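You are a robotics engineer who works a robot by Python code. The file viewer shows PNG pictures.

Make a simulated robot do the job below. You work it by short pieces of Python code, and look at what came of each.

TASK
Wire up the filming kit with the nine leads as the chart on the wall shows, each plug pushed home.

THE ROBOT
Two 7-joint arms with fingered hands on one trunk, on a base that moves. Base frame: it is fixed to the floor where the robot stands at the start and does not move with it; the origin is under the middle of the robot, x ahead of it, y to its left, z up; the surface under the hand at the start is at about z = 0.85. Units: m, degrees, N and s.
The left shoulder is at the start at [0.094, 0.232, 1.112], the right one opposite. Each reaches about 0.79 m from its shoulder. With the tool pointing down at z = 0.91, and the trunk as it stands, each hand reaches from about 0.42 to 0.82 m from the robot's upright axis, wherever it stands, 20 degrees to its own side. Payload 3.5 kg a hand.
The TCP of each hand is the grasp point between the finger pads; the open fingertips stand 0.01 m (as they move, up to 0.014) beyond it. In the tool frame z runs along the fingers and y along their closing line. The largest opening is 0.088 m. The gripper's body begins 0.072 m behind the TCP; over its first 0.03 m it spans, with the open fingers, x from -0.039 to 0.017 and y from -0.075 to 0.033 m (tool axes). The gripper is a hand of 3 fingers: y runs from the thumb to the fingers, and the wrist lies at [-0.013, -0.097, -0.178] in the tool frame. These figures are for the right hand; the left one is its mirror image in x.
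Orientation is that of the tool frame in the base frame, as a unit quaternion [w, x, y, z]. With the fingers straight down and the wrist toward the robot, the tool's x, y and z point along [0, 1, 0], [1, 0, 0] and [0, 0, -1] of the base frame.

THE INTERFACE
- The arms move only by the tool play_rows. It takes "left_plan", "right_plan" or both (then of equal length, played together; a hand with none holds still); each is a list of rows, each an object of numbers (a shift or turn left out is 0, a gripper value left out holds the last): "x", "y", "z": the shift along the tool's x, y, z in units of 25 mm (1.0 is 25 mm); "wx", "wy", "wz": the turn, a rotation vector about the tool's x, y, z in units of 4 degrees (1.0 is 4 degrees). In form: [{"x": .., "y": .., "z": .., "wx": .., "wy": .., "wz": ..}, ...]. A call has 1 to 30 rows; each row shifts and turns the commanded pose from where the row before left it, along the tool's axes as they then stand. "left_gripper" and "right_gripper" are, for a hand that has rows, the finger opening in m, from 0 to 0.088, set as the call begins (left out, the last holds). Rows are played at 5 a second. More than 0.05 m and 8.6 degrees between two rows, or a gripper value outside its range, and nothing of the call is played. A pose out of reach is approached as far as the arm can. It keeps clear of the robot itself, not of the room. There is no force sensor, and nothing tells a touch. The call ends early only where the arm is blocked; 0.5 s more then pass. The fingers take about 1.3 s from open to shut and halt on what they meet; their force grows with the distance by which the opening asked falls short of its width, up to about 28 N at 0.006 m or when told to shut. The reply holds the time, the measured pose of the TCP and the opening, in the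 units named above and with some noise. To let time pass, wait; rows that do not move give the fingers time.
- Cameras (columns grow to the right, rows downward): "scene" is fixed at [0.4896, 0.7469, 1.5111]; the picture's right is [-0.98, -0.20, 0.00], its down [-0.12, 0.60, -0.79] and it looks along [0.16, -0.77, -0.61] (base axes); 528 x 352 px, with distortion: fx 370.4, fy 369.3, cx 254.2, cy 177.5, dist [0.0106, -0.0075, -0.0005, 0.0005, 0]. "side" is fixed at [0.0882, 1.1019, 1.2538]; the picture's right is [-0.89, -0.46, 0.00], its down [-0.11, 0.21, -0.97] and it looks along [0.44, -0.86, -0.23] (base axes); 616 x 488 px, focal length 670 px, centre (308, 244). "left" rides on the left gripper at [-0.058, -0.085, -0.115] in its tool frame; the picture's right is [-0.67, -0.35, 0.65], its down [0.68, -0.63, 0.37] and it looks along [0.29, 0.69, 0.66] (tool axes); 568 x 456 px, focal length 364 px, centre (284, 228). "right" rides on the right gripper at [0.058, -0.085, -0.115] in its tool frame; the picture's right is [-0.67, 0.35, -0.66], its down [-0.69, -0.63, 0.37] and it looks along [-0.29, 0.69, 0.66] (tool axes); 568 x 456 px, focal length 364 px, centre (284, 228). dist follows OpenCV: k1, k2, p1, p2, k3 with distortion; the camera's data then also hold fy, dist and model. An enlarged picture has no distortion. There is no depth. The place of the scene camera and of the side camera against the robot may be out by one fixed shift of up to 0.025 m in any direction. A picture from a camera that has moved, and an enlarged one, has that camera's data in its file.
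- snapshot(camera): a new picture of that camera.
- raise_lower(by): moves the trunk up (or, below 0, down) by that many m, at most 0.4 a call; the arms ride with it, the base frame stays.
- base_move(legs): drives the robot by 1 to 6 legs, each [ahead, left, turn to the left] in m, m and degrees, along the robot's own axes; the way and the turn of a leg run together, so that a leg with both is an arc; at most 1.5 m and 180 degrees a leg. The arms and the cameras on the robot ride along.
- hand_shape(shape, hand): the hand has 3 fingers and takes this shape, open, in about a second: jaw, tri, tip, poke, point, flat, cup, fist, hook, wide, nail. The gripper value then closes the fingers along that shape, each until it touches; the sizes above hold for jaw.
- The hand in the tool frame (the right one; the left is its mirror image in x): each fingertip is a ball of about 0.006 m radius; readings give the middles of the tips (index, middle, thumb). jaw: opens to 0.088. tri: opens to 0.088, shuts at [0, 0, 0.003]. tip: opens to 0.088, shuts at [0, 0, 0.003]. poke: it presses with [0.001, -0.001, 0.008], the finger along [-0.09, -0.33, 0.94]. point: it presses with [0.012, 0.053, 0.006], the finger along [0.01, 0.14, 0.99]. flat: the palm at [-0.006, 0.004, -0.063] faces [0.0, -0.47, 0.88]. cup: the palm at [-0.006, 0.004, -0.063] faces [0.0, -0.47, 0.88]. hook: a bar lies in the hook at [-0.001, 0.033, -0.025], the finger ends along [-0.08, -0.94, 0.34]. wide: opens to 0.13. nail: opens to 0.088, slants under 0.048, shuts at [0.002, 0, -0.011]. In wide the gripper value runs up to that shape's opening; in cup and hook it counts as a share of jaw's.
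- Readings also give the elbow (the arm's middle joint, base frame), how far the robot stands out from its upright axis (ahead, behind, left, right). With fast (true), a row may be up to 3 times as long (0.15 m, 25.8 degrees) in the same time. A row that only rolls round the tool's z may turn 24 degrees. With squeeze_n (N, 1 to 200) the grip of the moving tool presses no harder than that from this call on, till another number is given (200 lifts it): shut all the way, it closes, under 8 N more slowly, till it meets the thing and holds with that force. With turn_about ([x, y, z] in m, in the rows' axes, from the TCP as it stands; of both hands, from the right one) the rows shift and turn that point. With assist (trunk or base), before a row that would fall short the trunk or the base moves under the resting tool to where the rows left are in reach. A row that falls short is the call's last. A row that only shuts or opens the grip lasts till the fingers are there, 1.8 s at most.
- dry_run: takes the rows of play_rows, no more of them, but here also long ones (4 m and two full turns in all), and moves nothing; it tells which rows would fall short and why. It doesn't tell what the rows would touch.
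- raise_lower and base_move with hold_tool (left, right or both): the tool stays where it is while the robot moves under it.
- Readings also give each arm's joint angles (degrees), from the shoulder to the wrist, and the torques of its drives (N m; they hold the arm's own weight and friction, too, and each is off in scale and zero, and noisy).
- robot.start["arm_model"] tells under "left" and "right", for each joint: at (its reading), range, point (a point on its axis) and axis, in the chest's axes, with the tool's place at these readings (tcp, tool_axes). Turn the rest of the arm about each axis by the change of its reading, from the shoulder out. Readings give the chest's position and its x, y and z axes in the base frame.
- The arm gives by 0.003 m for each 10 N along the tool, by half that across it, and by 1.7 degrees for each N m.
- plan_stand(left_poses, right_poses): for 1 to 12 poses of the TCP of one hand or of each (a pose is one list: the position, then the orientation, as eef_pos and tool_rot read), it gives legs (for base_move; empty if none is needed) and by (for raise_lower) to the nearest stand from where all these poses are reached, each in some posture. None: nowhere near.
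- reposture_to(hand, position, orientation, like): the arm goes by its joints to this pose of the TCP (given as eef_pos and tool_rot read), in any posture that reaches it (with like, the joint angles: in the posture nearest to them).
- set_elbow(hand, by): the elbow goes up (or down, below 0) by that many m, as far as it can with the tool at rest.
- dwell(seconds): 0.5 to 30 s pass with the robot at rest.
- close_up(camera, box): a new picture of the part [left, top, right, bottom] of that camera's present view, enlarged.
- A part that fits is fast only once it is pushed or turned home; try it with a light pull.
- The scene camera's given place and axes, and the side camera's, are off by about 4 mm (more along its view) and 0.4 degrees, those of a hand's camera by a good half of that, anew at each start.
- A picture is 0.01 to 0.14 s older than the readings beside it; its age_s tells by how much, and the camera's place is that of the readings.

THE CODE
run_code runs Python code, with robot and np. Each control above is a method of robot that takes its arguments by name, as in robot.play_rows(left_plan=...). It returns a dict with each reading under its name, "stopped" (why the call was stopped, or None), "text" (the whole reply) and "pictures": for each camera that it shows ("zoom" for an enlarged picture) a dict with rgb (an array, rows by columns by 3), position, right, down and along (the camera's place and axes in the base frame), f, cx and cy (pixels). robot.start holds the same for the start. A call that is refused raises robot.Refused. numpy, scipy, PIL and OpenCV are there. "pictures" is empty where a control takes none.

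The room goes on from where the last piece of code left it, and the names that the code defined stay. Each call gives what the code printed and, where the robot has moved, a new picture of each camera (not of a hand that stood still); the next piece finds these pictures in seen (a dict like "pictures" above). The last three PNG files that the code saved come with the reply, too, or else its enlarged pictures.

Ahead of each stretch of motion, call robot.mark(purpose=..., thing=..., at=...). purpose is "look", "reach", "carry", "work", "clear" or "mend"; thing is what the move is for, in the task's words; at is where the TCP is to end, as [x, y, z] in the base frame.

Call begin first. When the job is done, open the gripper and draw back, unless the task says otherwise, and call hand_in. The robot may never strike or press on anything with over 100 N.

Request:
begin()

```text
The code runs in /workdir/runs/start0.
clock: 0.0
left_eef_pos: [0.4481, 0.1503, 1.1476]
left_tool_rot: [0.001, 0.707, 0.707, 0.0]
left_width: 0.0878
left_shape: jaw
left_fingertips: [[-0.0045, 0.0485, 0.0012], [0.0087, 0.0505, 0.0033], [0.0003, -0.0502, 0.0012]]
left_joint angles: [118.1, 73.9, -60.2, 120.8, 130.2, -117.7, 114.2]
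left_joint torques: [9.58, 1.37, 4.11, -2.61, -0.35, -0.1, 0.07]
left_elbow: [0.2808, 0.4317, 1.2416]
right_eef_pos: [0.4784, -0.2918, 1.1071]
right_tool_rot: [-0.001, 0.707, 0.707, -0.001]
right_width: 0.0877
right_shape: jaw
right_fingertips: [[0.0052, 0.0492, 0.0011], [-0.0094, 0.0494, 0.0033], [-0.0002, -0.0492, 0.0012]]
right_joint angles: [88.5, 94.4, -42.6, 119.4, -123.5, 102.5, -161.5]
right_joint torques: [8.06, 4.33, 5.33, -1.74, -0.37, -0.36, -0.03]
right_elbow: [0.1992, -0.5038, 1.1853]
trunk travel left (down, up): [-0.175, 0.28]
robot x, y, heading: [0.0014, 0.0014, 0.1]
stands out: [0.542, 0.23, 0.493, 0.573]
chest position: [0.0356, -0.0008, 1.0946]
chest axes: [[0.9781, 0.0001, -0.2081], [0.0, 1.0, 0.0005], [0.2081, -0.0005, 0.9781]]
at 0 s; pictures: scene, right, left, side
```

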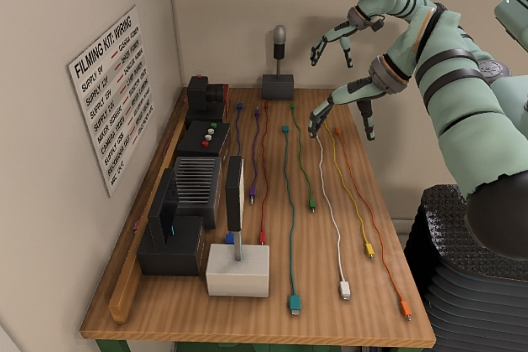

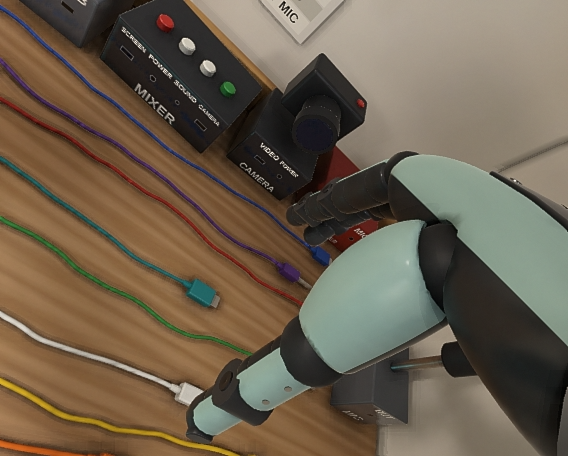

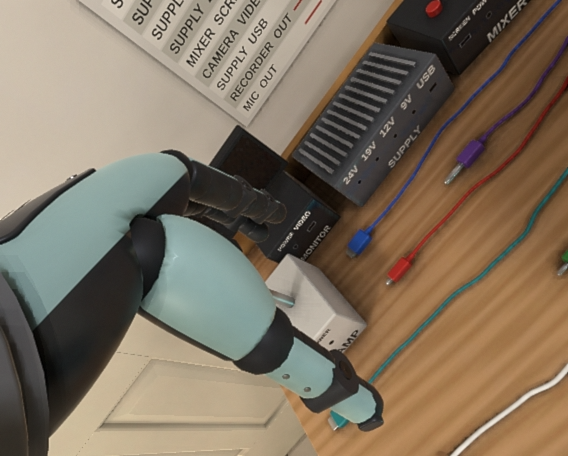

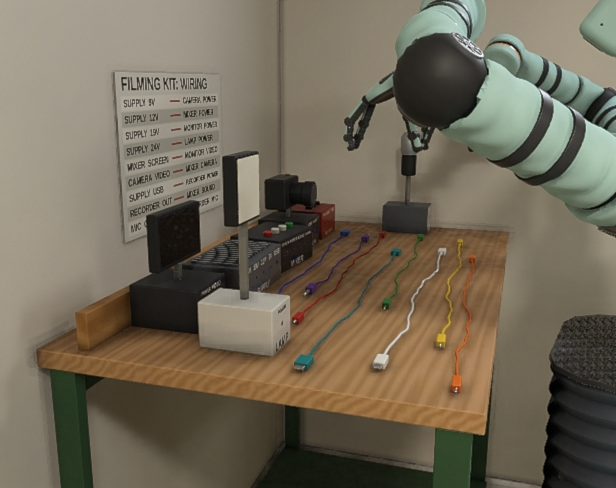

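```python
import numpy as np, cv2, json
from PIL import Image
print(robot.start.keys())
print({k:{kk:(vv if kk!='rgb' else vv.shape) for kk,vv in v.items()} for k,v in robot.start['pictures'].items()})
print(robot.start['arm_model'])
r=robot.close_up(camera='side',box=[105,60,235,250])
print(r.keys(), {kk:(vv if kk!='rgb' else vv.shape) for kk,vv in r['pictures']['zoom'].items()})
r=robot.close_up(camera='scene',box=[60,0,180,200])
```

```text
dict_keys(['stopped', 'text', 'clock', 'left_eef_pos', 'left_tool_rot', 'left_width', 'left_shape', 'left_fingertips', 'left_joint angles', 'left_joint torques', 'left_elbow', 'right_eef_pos', 'right_tool_rot', 'right_width', 'right_shape', 'right_fingertips', 'right_joint angles', 'right_joint torques', 'right_elbow', 'trunk travel left (down, up)', 'robot x, y, heading', 'stands out', 'chest position', 'chest axes', 'pictures', 'arm_model'])
{'scene': {'position': array([0.4896, 0.7469, 1.5111]), 'right': array([-0.9798, -0.2002,  0.    ]), 'down': array([-0.1227,  0.6006, -0.7901]), 'along': array([ 0.1581, -0.7741, -0.613 ]), 'f': 370.4, 'cx': 254.2, 'cy': 177.5, 'fy': 369.3, 'dist': array([ 0.0106, -0.0075, -0.0005,  0.0005,  0.    ]), 'model': 'radial', 'age_s': 0.082, 'rgb': (352, 528, 3)}, 'right': {'position': array([ 0.3928, -0.2349,  1.2239]), 'right': array([ 0.3499, -0.6704,  0.6543]), 'down': array([-0.6298, -0.6854, -0.3654]), 'along': array([ 0.6935, -0.2842, -0.662 ]), 'f': 363.9, 'cx': 284.0, 'cy': 228.0, 'age_s': 0.019, 'rgb': (456, 568, 3)}, 'left': {'position': array([0.3639, 0.0921, 1.2645]), 'right': array([-0.3497, -0.67  , -0.6548]), 'down': array([-0.6296,  0.6857, -0.3654]), 'along': array([ 0.6939,  0.2845, -0.6615]), 'f': 363.9, 'cx': 284.0, 'cy': 228.0, 'age_s': 0.03, 'rgb': (456, 568, 3)}, 'side': {'position':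 array([0.0882, 1.1019, 1.2538]), 'right': array([-0.8893, -0.4573,  0.    ]), 'down': array([-0.1064,  0.2068, -0.9726]), 'along': array([ 0.4448, -0.8649, -0.2326]), 'f': 670.4, 'cx': 308.0, 'cy': 244.0, 'age_s': 0.068, 'rgb': (488, 616, 3)}}
{'left': {'at': [118.11, 73.87, -60.23, 120.84, 130.23, -117.67, 114.18], 'range': [[-66.0, 170.0], [-23.0, 147.0], [-147.0, 147.0], [2.0, 144.0], [-164.0, 164.0], [-164.0, 164.0], [-172.0, 172.0]], 'point': [[0.0363, 0.1735, 0.0006], [0.0537, 0.2323, 0.0286], [0.0974, 0.2975, 0.0733], [0.2109, 0.4299, 0.1953], [0.2379, 0.3499, 0.2408], [0.2572, 0.1635, 0.2926], [0.2988, 0.1635, 0.2566]], 'axis': [[0.0009, -0.9555, -0.2951], [-0.4739, -0.2602, 0.8413], [-0.483, -0.722, -0.4954], [0.7769, -0.0924, -0.6228], [-0.0992, 0.9589, -0.266], [-0.8952, 0.3538, -0.2711], [-0.7565, 0.0009, 0.654]], 'slides': [False, False, False, False, False, False, False], 'tcp': [0.3893, 0.1506, 0.1391], 'tool_axes': [[-0.0004, 1.0, -0.0018], [0.9776, 0.0007, 0.2105], [0.2105, -0.0017, -0.9776]]}, 'right': {'at': [88.54, 94.44, -42.57, 119.43, -123.46, 102.54, -161.5], 'range': [[-66.0, 170.0], [-23.0, 147.0], [-147.0, 147.0], [2.0, 144.0], [-164.0, 164.0], [-164.0, 164.0], [-172.0, 172.0]], 'point': [[0.0362, -0.1725, 0.0007], [0.0561, -0.2341, 0.0194], [0.0759, -0.3184, 0.045], [0.1417, -0.5049, 0.1235], [0.2008, -0.4531, 0.1785], [0.2944, -0.3038, 0.2606], [0.3359, -0.3037, 0.2246]], 'axis': [[-0.0011, -0.9552, 0.296], [-0.0225, -0.2959, -0.955], [0.2195, -0.9334, 0.284], [-0.7032, 0.0505, 0.7093], [0.4811, 0.7682, 0.4224], [0.1981, 0.8212, -0.5351], [0.7559, 0.0002, -0.6546]], 'slides': [False, False, False, False, False, False, False], 'tcp': [0.4264, -0.291, 0.107], 'tool_axes': [[-0.0002, 1.0, 0.0], [0.9778, 0.0002, 0.2097], [0.2097, 0.0, -0.9778]]}}
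dict_keys(['stopped', 'text', '2.57 times; it has an f, cx and cy of its own', 'pictures']) {'position': array([0.0882, 1.1019, 1.2538]), 'right': array([-0.8893, -0.4573,  0.    ]), 'down': array([-0.1064,  0.2068, -0.9726]), 'along': array([ 0.4448, -0.8649, -0.2326]), 'f': 1721.8, 'cx': 662.4, 'cy': 472.6, 'age_s': 0.068, 'rgb': (488, 616, 3)}
at 0 s; pictures: 002_zoom.png, 003_zoom.png
```

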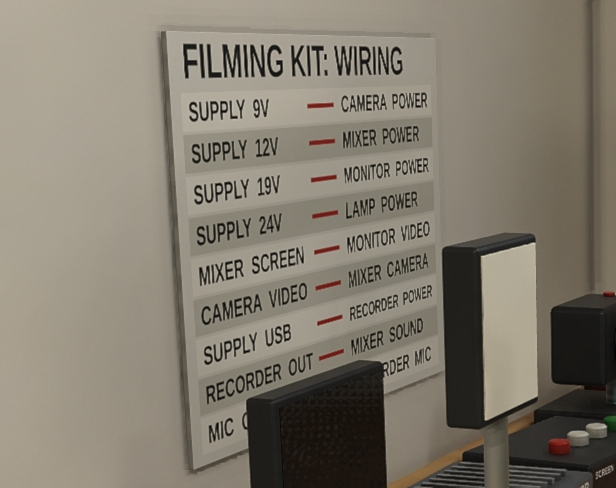

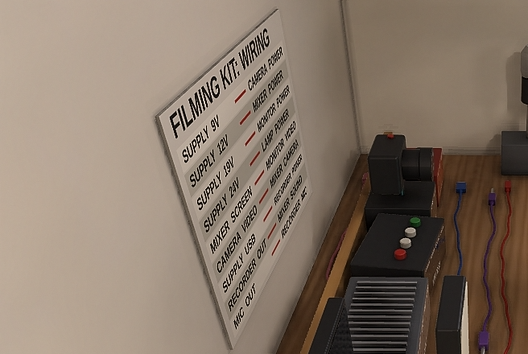

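```python
import os
Z={}
def zoom(cam,box,name=None):
    r=robot.close_up(camera=cam,box=box)
    p=r['pictures']['zoom']
    if name: Z[name]=p
    return p
zoom('scene',[70,190,290,345],'s1')
zoom('scene',[230,190,450,345],'s2')
zoom('scene',[160,60,380,215],'s3')
```

```text
at 0 s; pictures: 004_zoom.png, 005_zoom.png, 006_zoom.png
```

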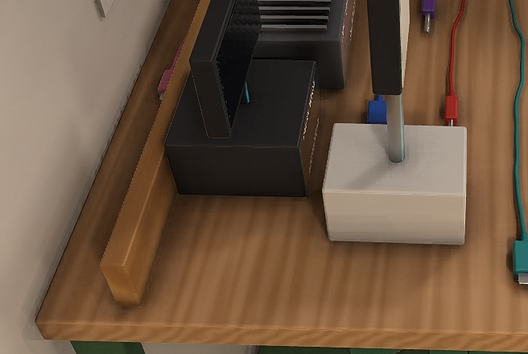

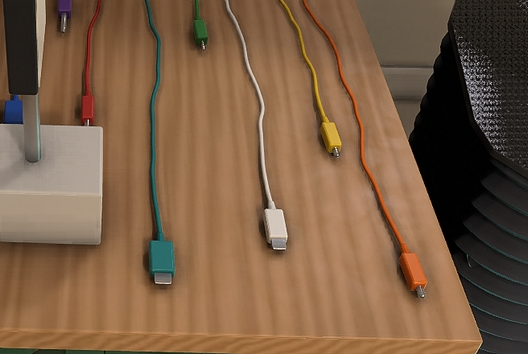

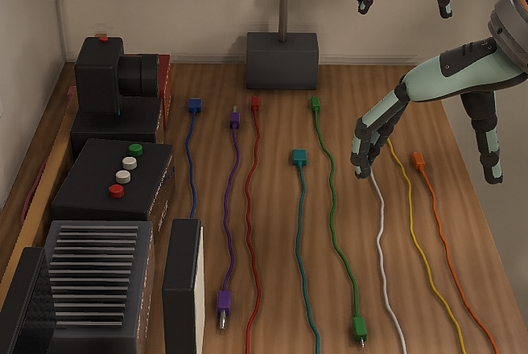

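```python
zoom('right',[90,0,330,200],'r1')
zoom('right',[210,130,400,320],'r2')
zoom('left',[260,20,480,220],'l1')
```

```text
at 0 s; pictures: 007_zoom.png, 008_zoom.png, 009_zoom.png
```

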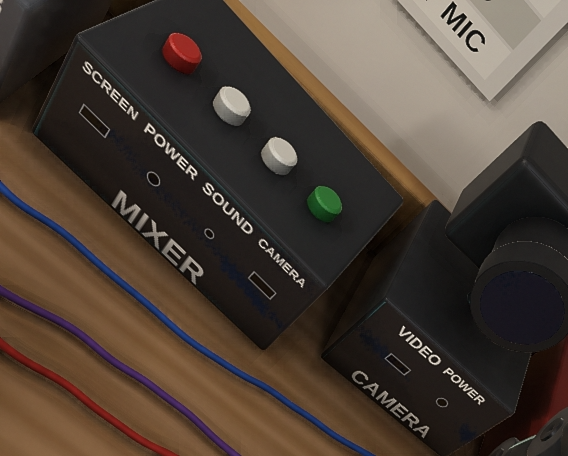

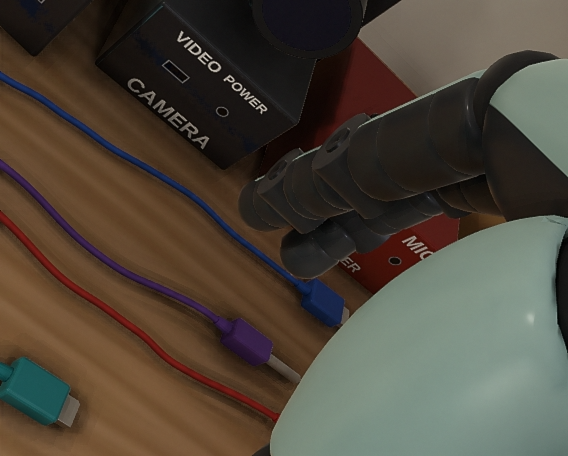

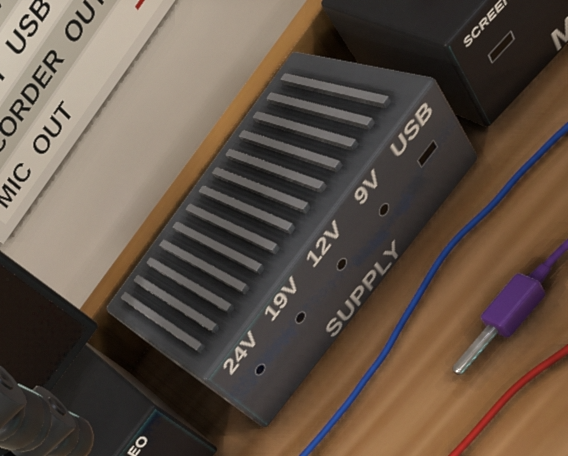

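```python
zoom('left',[240,180,440,360],'l2')
zoom('right',[300,320,460,450],'r3')
zoom('side',[180,170,380,340],'sd1')
```

```text
at 0 s; pictures: 010_zoom.png, 011_zoom.png, 012_zoom.png
```

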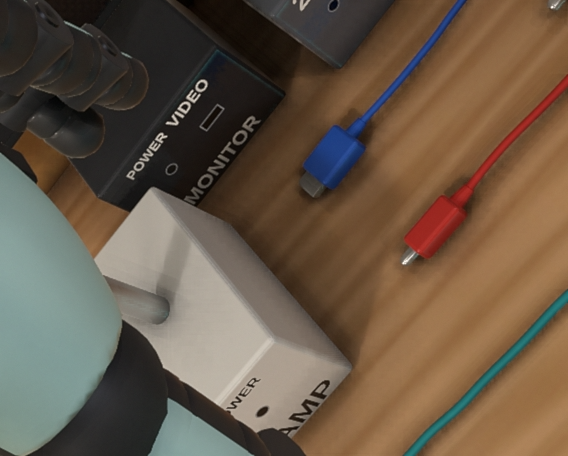

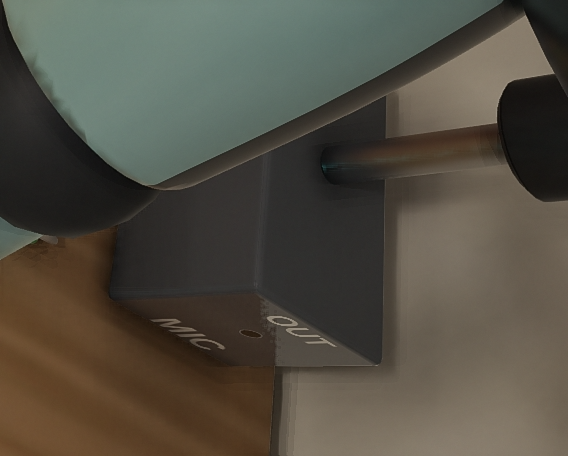

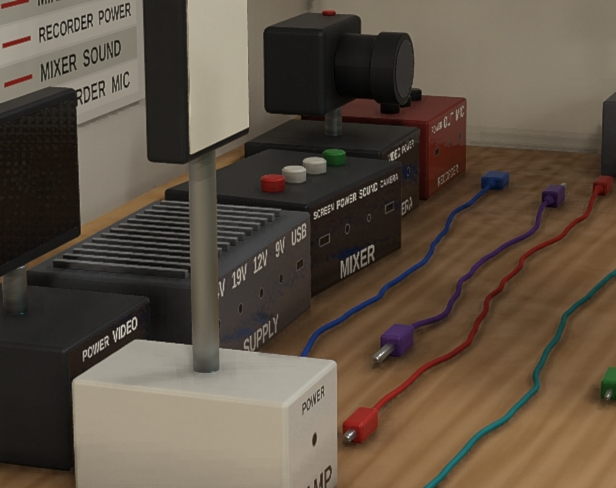

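```python
from scipy.spatial.transform import Rotation as Rot
from scipy.optimize import least_squares
np.set_printoptions(precision=4,suppress=True,linewidth=150)
def ray(p,uv):
    u,v=uv
    fy=p.get('fy',p['f'])
    if 'dist' in p and p['dist'] is not None:
        K=np.array([[p['f'],0,p['cx']],[0,fy,p['cy']],[0,0,1.]])
        x,y=cv2.undistortPoints(np.array([[[u,v]]],float),K,np.array(p['dist'],float))[0,0]
    else:
        x=(u-p['cx'])/p['f'];y=(v-p['cy'])/fy
    d=np.array(p['along'])+x*np.array(p['right'])+y*np.array(p['down'])
    return np.array(p['position'],float),d/np.linalg.norm(d)
def onz(p,uv,z=0.85):
    o,d=ray(p,uv);return o+d*(z-o[2])/d[2]
def onx(p,uv,x):
    o,d=ray(p,uv);return o+d*(x-o[0])/d[0]
def proj(p,X):
    X=np.atleast_2d(X)-np.array(p['position'])
    z=X@np.array(p['along']);x=X@np.array(p['right'])/z;y=X@np.array(p['down'])/z
    if 'dist' in p and p['dist'] is not None:
        k1,k2,p1,p2,k3=p['dist'];r2=x*x+y*y;k=1+k1*r2+k2*r2*r2+k3*r2**3
        x,y=x*k+2*p1*x*y+p2*(r2+2*x*x),y*k+p1*(r2+2*y*y)+2*p2*x*y
    return np.squeeze(np.c_[p['cx']+p['f']*x,p['cy']+p.get('fy',p['f'])*y])
def tri(*obs):
    A=np.zeros((3,3));b=np.zeros(3);rs=[]
    for p,uv in obs:
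        o,d=ray(p,uv);M=np.eye(3)-np.outer(d,d);A+=M;b+=M@o;rs.append((o,M))
    X=np.linalg.solve(A,b)
    return X,np.array([np.linalg.norm(M@(X-o)) for o,M in rs])
P0=robot.start['pictures']
S=P0['scene'];SD=P0['side'];L0=P0['left'];R0=P0['right']
print('table corners', onz(S,(80,331)),onz(S,(436,338)),onz(S,(183,88)),onz(S,(335,88)), onz(SD,(37,349)),onz(SD,(488,417)),onz(SD,(511,229)))
for n,a,b in [('teal',(295,303),(303,362)),('white',(345,289),(381,361)),('yellow',(369,249),(441,340)),('orange',(406,309),(457,382)),('green',(312,205),(386,303)),('purple',(252,193),(311,288)),('red',(262,237),(297,317)),('teal2',(285,129),(396,253)),('blue2',(240,105),(344,233)),('red2',(266,105),(381,235)),('green2',(293,105),(420,238)),('orange2',(336,131),(472,259))]:
    print(n,tri((S,a),(SD,b)),onz(S,a,0.857),onz(SD,b,0.857))
print('L purple',onz(L0,(471,153),0.857),'red',onz(L0,(400,268),0.857),'blue',onz(L0,(360,241),0.857))
print('R teal',onz(R0,(201,293),0.857),'purple',onz(R0,(288,271),0.857),'blue',onz(R0,(320,257),0.857),'white',onz(R0,(187,393),0.857))
```

```text
table corners [0.8881 0.4441 0.85  ] [0.2307 0.3237 0.85  ] [ 1.079  -0.6341  0.85  ] [ 0.4495 -0.7623  0.85  ] [0.9144 0.4225 0.85  ] [0.2373 0.3217 0.85  ] [ 0.4289 -0.8286  0.85  ]
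teal (array([0.4972, 0.3186, 0.8716]), array([0.0017, 0.0017])) [0.496  0.3074 0.857 ] [0.5134 0.2911 0.857 ]
white (array([0.4011, 0.2651, 0.8712]), array([0.0009, 0.0009])) [0.3984 0.2536 0.857 ] [0.4131 0.2354 0.857 ]
yellow (array([0.349 , 0.1452, 0.8702]), array([0.0008, 0.0008])) [0.3454 0.132  0.857 ] [0.3583 0.1138 0.857 ]
orange (array([0.286 , 0.2888, 0.8733]), array([0.0005, 0.0005])) [0.2804 0.2767 0.857 ] [0.2947 0.2548 0.857 ]
green (array([0.4859, 0.024 , 0.8726]), array([0.0001, 0.0001])) [0.4858 0.0064 0.857 ] [ 0.5022 -0.0203  0.857 ]
purple (array([0.6457, 0.0074, 0.8729]), array([0.0011, 0.0011])) [ 0.6503 -0.01    0.857 ] [ 0.6689 -0.0404  0.857 ]
red (array([0.5919, 0.1604, 0.8728]), array([0.0012, 0.0012])) [0.5936 0.1447 0.857 ] [0.6131 0.1232 0.857 ]
teal2 (array([ 0.6069, -0.3599,  0.8637]), array([0.001, 0.001])) [ 0.6088 -0.3699  0.857 ] [ 0.6158 -0.3876  0.857 ]
blue2 (array([ 0.7989, -0.4926,  0.8679]), array([0.0016, 0.0016])) [ 0.8034 -0.516   0.857 ] [ 0.8186 -0.5334  0.857 ]
red2 (array([ 0.7021, -0.5125,  0.8682]), array([0.001, 0.001])) [ 0.7052 -0.536   0.857 ] [ 0.7197 -0.5563  0.857 ]
green2 (array([ 0.6027, -0.5355,  0.8663]), array([0.0017, 0.0017])) [ 0.6033 -0.5567  0.857 ] [ 0.6149 -0.5696  0.857 ]
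orange2 (array([ 0.4339, -0.3842,  0.8631]), array([0.0025, 0.0025])) [ 0.4353 -0.3913  0.857 ] [ 0.439  -0.4146  0.857 ]
L purple [0.6483 0.0033 0.857 ] red [0.5936 0.1576 0.857 ] blue [0.6644 0.177  0.857 ]
R teal [ 0.6026 -0.3411  0.857 ] purple [ 0.7202 -0.4307  0.857 ] blue [ 0.7899 -0.4722  0.857 ] white [ 0.508  -0.3873  0.857 ]
at 0 s; pictures: none, as the robot has not moved
```

```python
def zc(cam,c,mag=6,name=None):
    W,H={'scene':(528,352),'side':(616,488),'left':(568,456),'right':(568,456)}[cam]
    w,h=W/mag,H/mag
    x0=min(max(c[0]-w/2,0),W-w);y0=min(max(c[1]-h/2,0),H-h)
    return zoom(cam,[x0,y0,x0+w,y0+h],name)
def montage(ps,fn,cols=2,labels=None):
    ims=[p['rgb'] if isinstance(p,dict) else p for p in ps]
    h=max(i.shape[0] for i in ims);w=max(i.shape[1] for i in ims)
    rows=(len(ims)+cols-1)//cols
    M=np.zeros((rows*h,cols*w,3),np.uint8)
    for k,i in enumerate(ims):
        M[(k//cols)*h:(k//cols)*h+i.shape[0],(k%cols)*w:(k%cols)*w+i.shape[1]]=i
    Image.fromarray(M).save(fn)
montage([zc('side',(303,345),6,'sd_teal'),zc('side',(420,360),5,'sd_wyo'),zc('side',(350,297),5,'sd_pg'),zc('side',(365,240),6,'sd_far1')],'m1.png')
montage([zc('side',(440,245),6,'sd_far2'),zc('side',(310,222),6,'sd_rec'),zc('scene',(150,210),6,'s_pink1'),zc('scene',(190,115),6,'s_pink2')],'m2.png')
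```

```text
at 0 s; pictures: m1.png, m2.png
```

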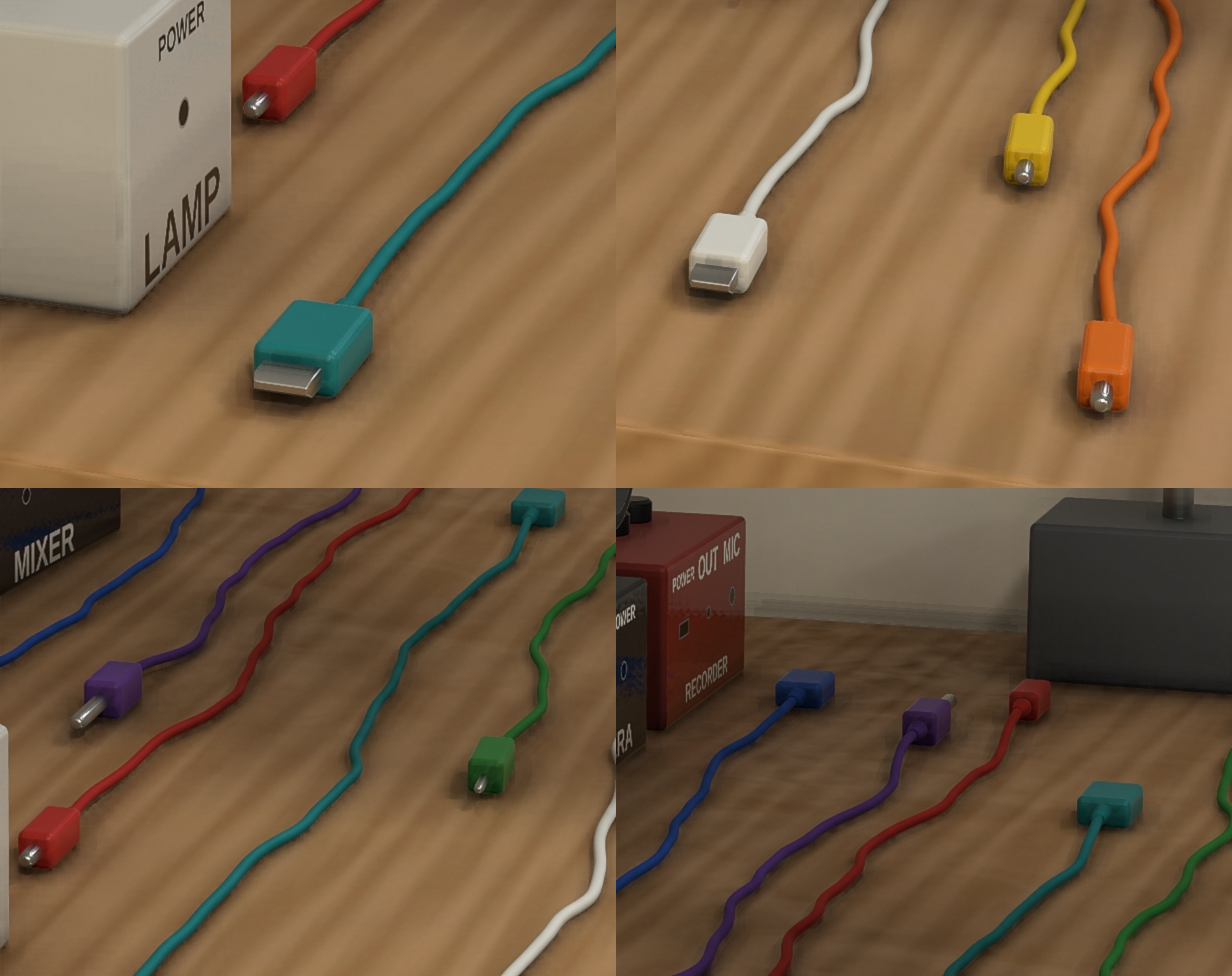

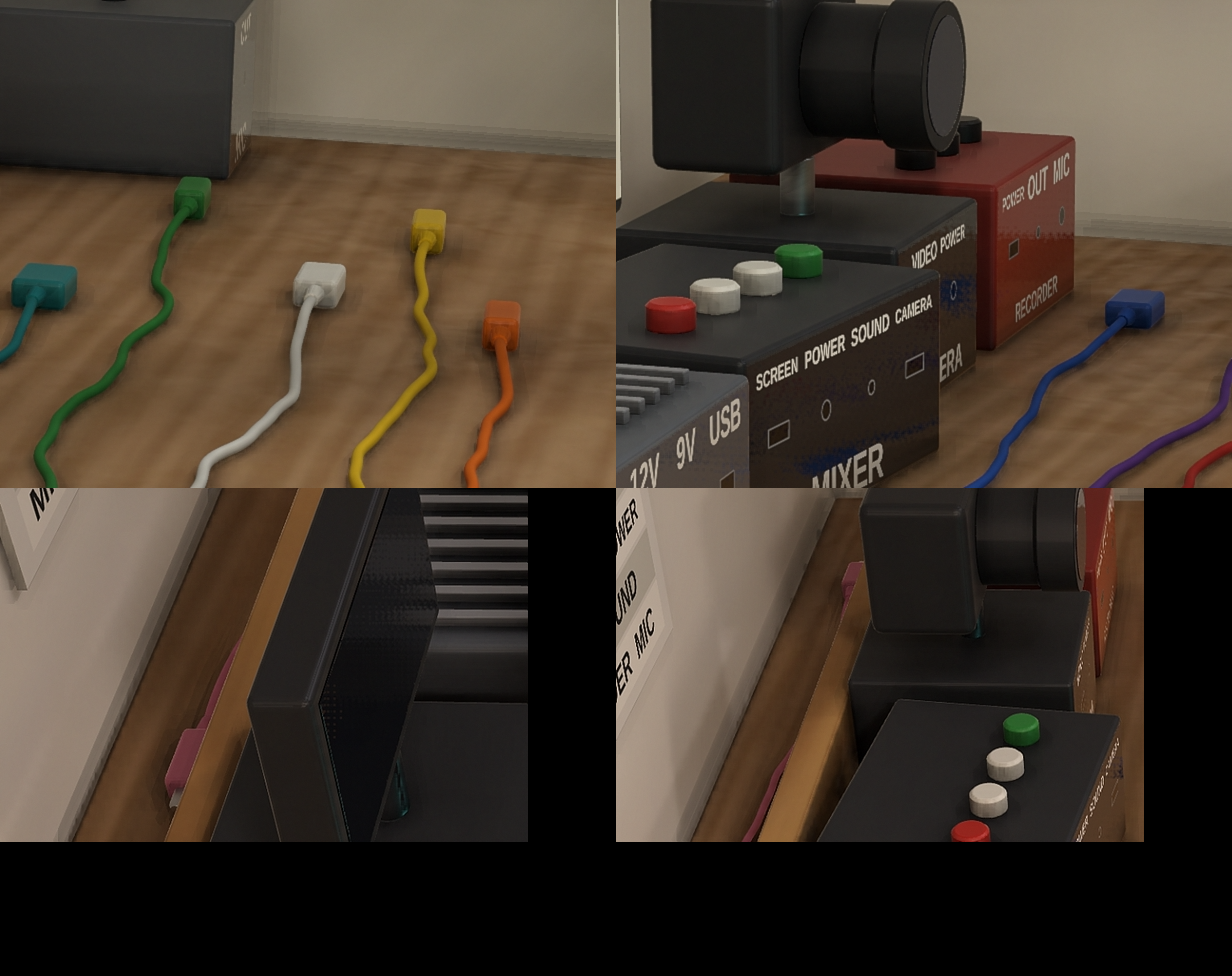

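```python
obs={
 'mx_screen':[('r1',(94,121)),('l1',(501,46)),('sd_rec',(162,434))],
 'mx_power':[('r1',(153,179)),('sd_rec',(210,410))],
 'mx_sound':[('r1',(209,233)),('sd_rec',(255,387))],
 'mx_cam':[('r1',(261,285)),('sd_rec',(298,365))],
 'cam_power':[('r1',(442,402)),('sd_rec',(337,290))],
 'rec_mic':[('r2',(394,261)),('sd_rec',(446,216))],
 'b_red':[('r1',(182,47)),('sd_rec',(55,305)),('s_pink2',(354,343))],
 'b_w1':[('r1',(232,101)),('sd_rec',(99,286)),('s_pink2',(372,309))],
 'b_w2':[('r1',(279,152)),('sd_rec',(141,269)),('s_pink2',(389,273))],
 'b_g':[('r1',(324,200)),('sd_rec',(182,251)),('s_pink2',(405,238))],
 'su_usb':[('l1',(428,153)),('sd1',(300,265))],
 'su_9':[('l1',(384,210)),('sd1',(281,279))],
 'su_12':[('l1',(342,264)),('sd1',(261,293))],
 'su_19':[('l1',(300,317)),('sd1',(240,308))],
 'lamp':[('l2',(263,412)),('sd_teal',(183,112))],
 'red_tip':[('l2',(405,263)),('sd_teal',(252,108))],
 'pur_tip':[('l1',(458,371)),('sd_pg',(78,233))],
 'teal_tip':[('s2',(163,282)),('sd_teal',(283,386))],
 'or_tip':[('s2',(422,295)),('sd_wyo',(485,404))],
 'ye_tip':[('s2',(338,153)),('sd_wyo',(407,178))],
 'wh_tip':[('s2',(280,248)),('sd_wyo',(95,285))],
 'gr_tip':[('s2',(204,48)),('sd_pg',(480,302))],
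 'pur_tip_s':[('s3',(223,329)),('l1',(458,371))],
}
def camof(n): return 'side' if n.startswith('sd') else 'scene' if n.startswith('s') else 'left' if n.startswith('l') else 'right'
def adj(p,d):
    q=dict(p);R=Rot.from_rotvec(d[3:6]).as_matrix()
    q['position']=np.array(p['position'])+d[:3]
    for k in('right','down','along'): q[k]=R@np.array(p[k])
    return q
names=list(obs);cams=['scene','side','left','right']
X0=np.array([tri(*[(Z[n],uv) for n,uv in obs[k]])[0] for k in names])
def res(x):
    sh=x[:3];D={c:x[3+6*i:9+6*i].copy() for i,c in enumerate(cams)};X=x[27:].reshape(-1,3)
    r=list(sh/0.015)
    for c in cams:
        s=1 if c in('scene','side') else 0.55
        r+=list(D[c][:3]/(0.003*s))+list(D[c][3:]/np.radians(0.3*s))
        if c in('scene','side'): D[c][:3]+=sh
    for k,Xk in zip(names,X):
        for n,uv in obs[k]: r+=list((proj(adj(Z[n],D[camof(n)]),Xk)-uv)/1.5)
    return np.array(r)
sol=least_squares(res,np.r_[np.zeros(27),X0.ravel()],x_scale=0.01)
x=sol.x;print('cost',sol.cost,'shift',x[:3])
DC={c:x[3+6*i:9+6*i].copy() for i,c in enumerate(cams)}
for c in('scene','side'): DC[c][:3]+=x[:3]
for c in cams: print(c,DC[c][:3],np.degrees(DC[c][3:]))
PT=dict(zip(names,x[27:].reshape(-1,3)))
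for k in names: print(k,PT[k])
```

```text
cost 7.2154162260028745 shift [ 0.0014 -0.0081 -0.0142]
scene [ 0.0018 -0.0073 -0.0159] [ 0.1164 -0.2148 -0.3135]
side [ 0.0009 -0.0092 -0.013 ] [-0.0429  0.1791  0.1986]
left [ 0.0001  0.0009 -0.0002] [0.0646 0.0036 0.0692]
right [-0.0001 -0.0008  0.0004] [-0.0512 -0.0263 -0.0531]
mx_screen [ 0.7554 -0.0927  0.8939]
mx_power [ 0.7571 -0.1307  0.8939]
mx_sound [ 0.7591 -0.1686  0.8941]
mx_cam [ 0.7608 -0.2063  0.8941]
cam_power [ 0.808  -0.3316  0.8941]
rec_mic [ 0.835  -0.4923  0.894 ]
b_red [ 0.8    -0.0957  0.935 ]
b_w1 [ 0.8017 -0.1294  0.9345]
b_w2 [ 0.8034 -0.1633  0.9342]
b_g [ 0.8049 -0.1971  0.9345]
su_usb [ 0.7376 -0.0264  0.8931]
su_9 [0.7305 0.0115 0.8931]
su_12 [0.7239 0.0484 0.8933]
su_19 [0.7171 0.0857 0.8937]
lamp [0.5573 0.2714 0.8929]
red_tip [0.5863 0.1825 0.8601]
pur_tip [0.637  0.0497 0.8619]
teal_tip [0.4946 0.3357 0.8579]
or_tip [0.2839 0.306  0.858 ]
ye_tip [0.3454 0.1676 0.858 ]
wh_tip [0.3991 0.2841 0.8582]
gr_tip [0.4814 0.044  0.8586]
pur_tip_s [0.6373 0.0496 0.8611]
at 0 s; pictures: none, as the robot has not moved
```

```python
def A(n): return adj(Z[n],DC[camof(n)])
ZT=0.852
def yaw(a,b): # a left, b right along face -> yaw of inward normal
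    d=a-b; return np.degrees(np.arctan2(-d[0],d[1]))
print('mixer corner', tri((A('r1'),(324,289)),(A('sd_rec'),(322,273))))
ZB=0.924
for nm,n,pts in [('mixer top','r1',[(79,34),(324,289),(403,201)]),('cam top','r1',[(386,298),(514,412),(435,203)]),('supply top','l1',[(207,378),(433,78),(300,53),(108,310)]),('mon top','l2',[(102,203),(216,52)]),('lamp top','l2',[(274,340),(155,188)]),('mic top','r3',[(258,287),(381,364),(385,97)]),('rec top','sd_rec',[(378,186),(458,137)])]:
    Q=[onz(A(n),p,ZB) for p in pts];print(nm,*Q,'yaw',yaw(Q[0],Q[1]))
for nm,n,pts in [('mixer bot','r1',[(36,131),(264,348)]),('cam bot','r2',[(97,63),(227,168)]),('supply bot','l1',[(265,425),(476,163)]),('mon bot','l2',[(284,93),(284,93)]),('lamp bot','l2',[(351,368),(351,368)]),('lamp bot','sd_teal',[(127,313),(230,212)]),('mic bot','r3',[(110,296),(110,296)]),('rec bot','sd_rec',[(378,349),(458,293)]),('lamp bot','s1',[(330,241),(464,245)]),('mon bot','s1',[(177,194),(305,197)]),('mic bot','s3',[(247,88),(318,90)])]:
    Q=[onz(A(n),p,ZT) for p in pts];print(nm,*Q,'yaw',yaw(Q[0],Q[1]))
ZS=0.8937
SK={}
for k,n,uv in [('mx_screen','r1',(94,121)),('mx_power','r1',(153,179)),('mx_sound','r1',(209,233)),('mx_cam','r1',(261,285)),('cam_video','r1',(398,364)),('cam_power','r1',(442,402)),('su_usb','l1',(428,153)),('su_9','l1',(384,210)),('su_12','l1',(342,264)),('su_19','l1',(300,317)),('su_24','l1',(260,370)),('mon_video','l2',(212,117)),('mon_power','l2',(171,169)),('lamp','l2',(263,412)),('rec_mic','r2',(394,261)),('mic','r3',(250,333)),('rec_power','sd_rec',(397,249)),('rec_out','sd_rec',(422,232))]:
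    SK[k]=onz(A(n),uv,ZS);print(k,SK[k])
print('rec mic side',onz(A('sd_rec'),(446,216),ZS))
print('pink',onz(A('s_pink1'),(185,265),0.862),onz(A('s_pink1'),(174,312),0.858),onz(A('s_pink2'),(238,80),0.862),onz(A('s_pink2'),(165,280),0.854),onz(A('s_pink1'),(228,175),0.854))
print('rail',onz(A('s1'),(112,301),ZT),onz(A('s1'),(138,305),ZT), tri((A('s1'),(129,267)),(adj(SD,DC['side']),(87,315))))
print('wall/table back', onz(A('s1'),(36,322),ZT),onz(A('s_pink1'),(78,348),ZT),onz(A('s_pink2'),(218,12),ZT))
```

```text
mixer corner (array([ 0.7635, -0.2315,  0.9238]), array([0.0005, 0.0005]))
mixer top [ 0.7588 -0.0669  0.924 ] [ 0.7626 -0.2316  0.924 ] [ 0.8829 -0.2261  0.924 ] yaw 1.3204201319277729
cam top [ 0.7989 -0.2593  0.924 ] [ 0.8181 -0.3663  0.924 ] [ 0.9119 -0.2411  0.924 ] yaw 10.153710879238163
supply top [0.7059 0.1458 0.924 ] [ 0.7444 -0.0502  0.924 ] [ 0.8526 -0.0302  0.924 ] [0.8195 0.1685 0.924 ] yaw 11.115661377984981
mon top [0.6982 0.2853 0.924 ] [0.7176 0.1826 0.924 ] yaw 10.703611048771975
lamp top [0.5639 0.2356 0.924 ] [0.6782 0.2523 0.924 ] yaw 98.2915625102596
mic top [ 0.6047 -0.5802  0.924 ] [ 0.6163 -0.6525  0.924 ] [ 0.7195 -0.635   0.924 ] yaw 9.138179176684924
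rec top [ 0.8233 -0.3998  0.924 ] [ 0.8437 -0.5223  0.924 ] yaw 9.45355949008938
mixer bot [ 0.7624 -0.0666  0.852 ] [ 0.77   -0.2312  0.852 ] yaw 2.6420178218173382
cam bot [ 0.8034 -0.2602  0.852 ] [ 0.824  -0.3685  0.852 ] yaw 10.769575199079346
supply bot [0.7111 0.1472 0.852 ] [ 0.7443 -0.048   0.852 ] yaw 9.650210687564815
mon bot [0.726  0.1818 0.852 ] [0.726  0.1818 0.852 ] yaw -0.0
lamp bot [0.5666 0.2373 0.852 ] [0.5666 0.2373 0.852 ] yaw -0.0
lamp bot [0.5548 0.304  0.852 ] [0.5646 0.2343 0.852 ] yaw 8.008508382181578
mic bot [ 0.606  -0.5824  0.852 ] [ 0.606  -0.5824  0.852 ] yaw -0.0
rec bot [ 0.8258 -0.4062  0.852 ] [ 0.8434 -0.5238  0.852 ] yaw 8.513274998446736
lamp bot [0.6686 0.3251 0.852 ] [0.5523 0.3064 0.852 ] yaw -80.89231177166738
mon bot [0.8225 0.3039 0.852 ] [0.7049 0.2844 0.852 ] yaw -80.56357138829291
mic bot [ 0.721 -0.569  0.852] [ 0.6011 -0.584   0.852 ] yaw -82.86795108645167
mx_screen [ 0.7562 -0.0923  0.8937]
mx_power [ 0.7579 -0.1305  0.8937]
mx_sound [ 0.7602 -0.1684  0.8937]
mx_cam [ 0.7614 -0.2062  0.8937]
cam_video [ 0.8027 -0.2942  0.8937]
cam_power [ 0.8091 -0.3317  0.8937]
su_usb [ 0.7373 -0.0262  0.8937]
su_9 [0.7301 0.0116 0.8937]
su_12 [0.7234 0.0484 0.8937]
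su_19 [0.717  0.0857 0.8937]
su_24 [0.7094 0.1232 0.8937]
mon_video [0.7142 0.2142 0.8937]
mon_power [0.7079 0.2519 0.8937]
lamp [0.5571 0.2711 0.8937]
rec_mic [ 0.8354 -0.4925  0.8937]
mic [ 0.6084 -0.6152  0.8937]
rec_power [ 0.8229 -0.4178  0.8937]
rec_out [ 0.8293 -0.4558  0.8937]
rec mic side [ 0.8355 -0.4931  0.8937]
pink [0.8925 0.1758 0.862 ] [0.8879 0.1971 0.858 ] [ 1.0066 -0.4917  0.862 ] [ 0.9685 -0.2609  0.854 ] [0.9032 0.1155 0.854 ]
rail [0.8291 0.4149 0.852 ] [0.8063 0.4141 0.852 ] (array([0.8002, 0.4168, 0.9109]), array([0.0015, 0.0015]))
wall/table back [0.8806 0.4438 0.852 ] [0.9199 0.217  0.852 ] [ 1.0636 -0.6083  0.852 ]
at 0 s; pictures: none, as the robot has not moved
```

```python
TH=np.radians(10.0)
EU=np.array([np.cos(TH),np.sin(TH),0]);EV=np.array([-np.sin(TH),np.cos(TH),0]);EZ=np.array([0,0,1.])
def T(X): X=np.asarray(X);return np.stack([X@EU,X@EV,X@EZ],-1)
def B(u,v,z): return u*EU+v*EV+z*EZ
def rect(p,c,ex,ey,w,h,res,grid=0.005,lab=True):
    # plane picture: columns along ex, rows along ey, centre c
    W,H=int(round(w/res)),int(round(h/res))
    a,b=np.meshgrid((np.arange(W)-W/2)*res,(np.arange(H)-H/2)*res)
    X=c+a[...,None]*ex+b[...,None]*ey
    uv=proj(p,X.reshape(-1,3)).reshape(H,W,2).astype(np.float32)
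    im=cv2.remap(p['rgb'],uv[...,0],uv[...,1],cv2.INTER_CUBIC)
    if grid:
        for k in range(-int(w/2/grid),int(w/2/grid)+1):
            x=int(round(W/2+k*grid/res));cv2.line(im,(x,0),(x,12 if k%2==0 else 6),(255,255,0),1);cv2.line(im,(x,H-1),(x,H-(13 if k%2==0 else 7)),(255,255,0),1)
        for k in range(-int(h/2/grid),int(h/2/grid)+1):
            y=int(round(H/2+k*grid/res));cv2.line(im,(0,y),(12 if k%2==0 else 6,y),(255,255,0),1);cv2.line(im,(W-1,y),(W-(13 if k%2==0 else 7),y),(255,255,0),1)
        cv2.drawMarker(im,(W//2,H//2),(0,255,255),cv2.MARKER_CROSS,9,1)
    return im
def gam(im,g=0.6): return (255*(im/255.)**g).astype(np.uint8)
zc('left',(360,241),6,'l_blue');zc('left',(400,268),6,'l_red');zc('left',(466,160),6,'l_pur');zc('right',(201,293),6,'r_teal');zc('right',(187,393),6,'r_white');zc('right',(292,273),6,'r_pur')
montage([Z[n] for n in ['l_blue','l_red','l_pur','r_teal','r_white','r_pur']],'m1.png',3)
ims=[]
for n,uv in [('l_blue',(284,228)),('l_red',(284,228)),('l_pur',(284,228)),('r_teal',(284,228)),('r_white',(284,228)),('r_pur',(284,228))]:
    c=onz(A(n),uv,0.864);print(n,T(c));ims.append(rect(A(n),c,-EV,-EU,0.08,0.05,0.0002))
montage(ims,'m2.png',3)
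```

```text
l_blue [0.6799 0.0601 0.864 ]
l_red [0.608  0.0533 0.864 ]
l_pur [ 0.6338 -0.0954  0.864 ]
r_teal [ 0.5307 -0.4394  0.864 ]
r_white [ 0.4312 -0.4679  0.864 ]
r_pur [ 0.6305 -0.554   0.864 ]
at 0 s; pictures: m1.png, m2.png
```

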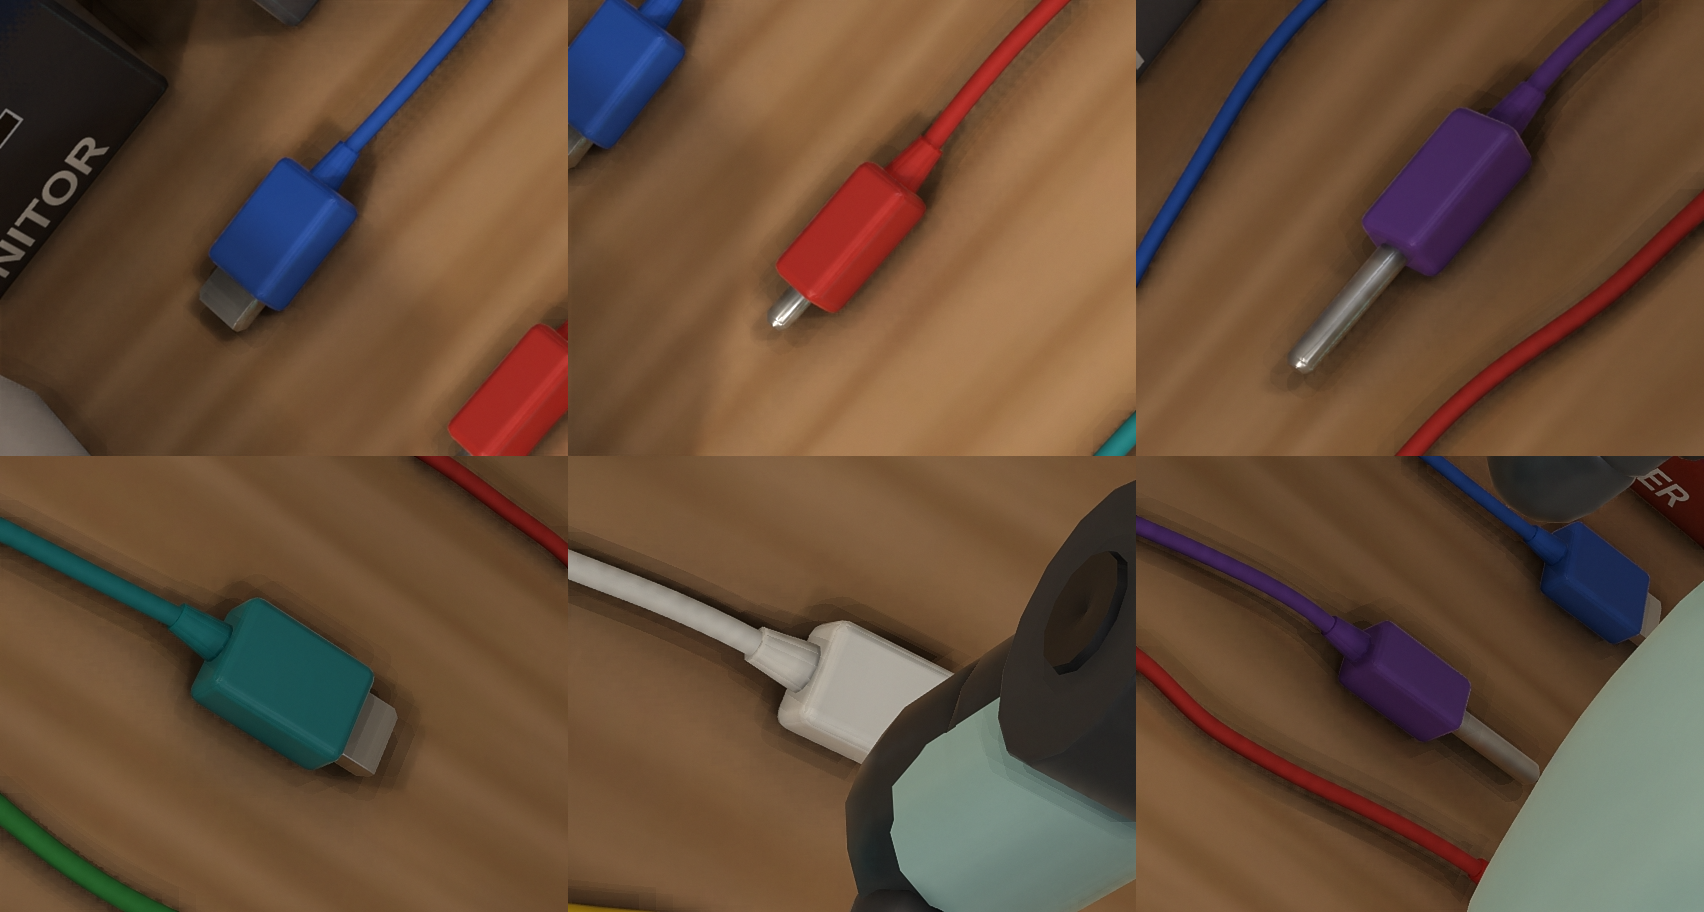

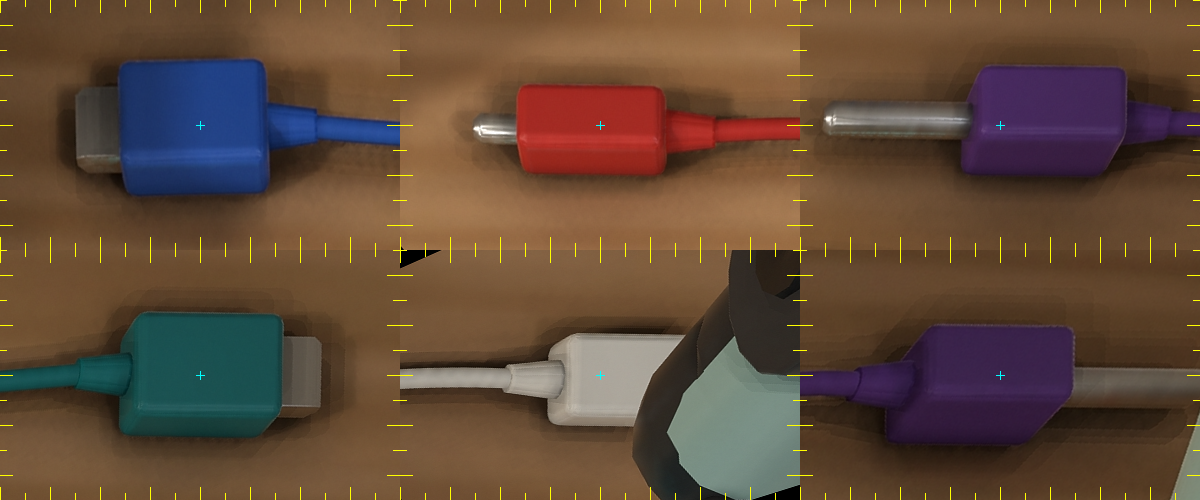

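```python
def q2R(q): return Rot.from_quat([q[1],q[2],q[3],q[0]]).as_matrix()
def R2q(R): q=Rot.from_matrix(R).as_quat();return [float(q[3]),float(q[0]),float(q[1]),float(q[2])]
def Rz(a): return Rot.from_euler('z',a,degrees=True).as_matrix()
def toolR(hand,yaw_deg,tilt=0,roll=0):
    # plug points along yaw (base frame); tilt>0: hand leans back from the plug tip
    d=np.array([np.cos(np.radians(yaw_deg)),np.sin(np.radians(yaw_deg)),0]);l=np.cross(EZ,d)
    x=-d if hand=='right' else d;z=-EZ;R=np.c_[x,np.cross(z,x),z]
    return Rot.from_rotvec(d*np.radians(roll)).as_matrix()@Rot.from_rotvec(-l*np.radians(tilt)).as_matrix()@R
def pose(p,R): return [float(a) for a in p]+R2q(R)
AM=robot.start['arm_model']
def fk(hand,q,allp=False):
    m=AM[hand];R=np.eye(3);t=np.zeros(3);pts=[]
    for i in range(7):
        p=np.array(m['point'][i]);a=np.array(m['axis'][i]);a=a/np.linalg.norm(a)
        pts.append(R@p+t)
        Ri=Rot.from_rotvec(a*np.radians(q[i]-m['at'][i])).as_matrix()
        t=R@(p-Ri@p)+t;R=R@Ri
    out=(R@np.array(m['tcp'])+t,R@np.array(m['tool_axes']).T)
    return out+(np.array(pts),) if allp else out
ST=dict(robot.start)
for h in('left','right'):
    p,R=fk(h,ST[h+'_joint angles']);C=np.array(ST['chest axes']).T;print(C@p+ST['chest position'],ST[h+'_eef_pos'],np.abs(C@R-q2R(ST[h+'_tool_rot'])).max())
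def sp(h,k,yw=10): return pose(SK[k]-0.02*EU,toolR(h,yw))
print(robot.plan_stand(left_poses=[sp('left','mx_screen')],right_poses=[sp('right','mx_cam')]))
print(robot.plan_stand(left_poses=[sp('left','mon_video'),sp('left','mx_cam'),sp('left','lamp'),pose(B(.68,.06,.862),toolR('left',100)),pose(B(.33,.227,.862),toolR('left',100))],right_poses=[sp('right','mx_screen'),sp('right','rec_power'),sp('right','mic'),pose(B(.69,-.6,.862),toolR('right',-80))]))
print(robot.plan_stand(left_poses=[pose(B(.91,.02,.862),toolR('left',100))],right_poses=[pose(B(.91,-.66,.862),toolR('right',-80))]))
print('base',tri((adj(S,DC['scene']),(425,190)),(adj(SD,DC['side']),(590,316))))
zoom('scene',[340,150,528,352],'s_base');zoom('side',[440,280,616,488],'sd_base')
```

```text
[0.4456 0.1501 1.15  ] [0.4481, 0.1503, 1.1476] 0.002080182076557296
[ 0.4752 -0.2919  1.11  ] [0.4784, -0.2918, 1.1071] 0.0042301580368974455
{'stopped': None, 'text': 'legs: None\nby: None', 'legs': None, 'by': None, 'pictures': {}}
{'stopped': None, 'text': 'legs: None\nby: None', 'legs': None, 'by': None, 'pictures': {}}
{'stopped': None, 'text': 'legs: None\nby: None', 'legs': None, 'by': None, 'pictures': {}}
base (array([ 0.171 , -0.1452,  0.8301]), array([0.011, 0.011]))
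at 0 s; pictures: scene, side, 030_zoom.png, 031_zoom.png
```

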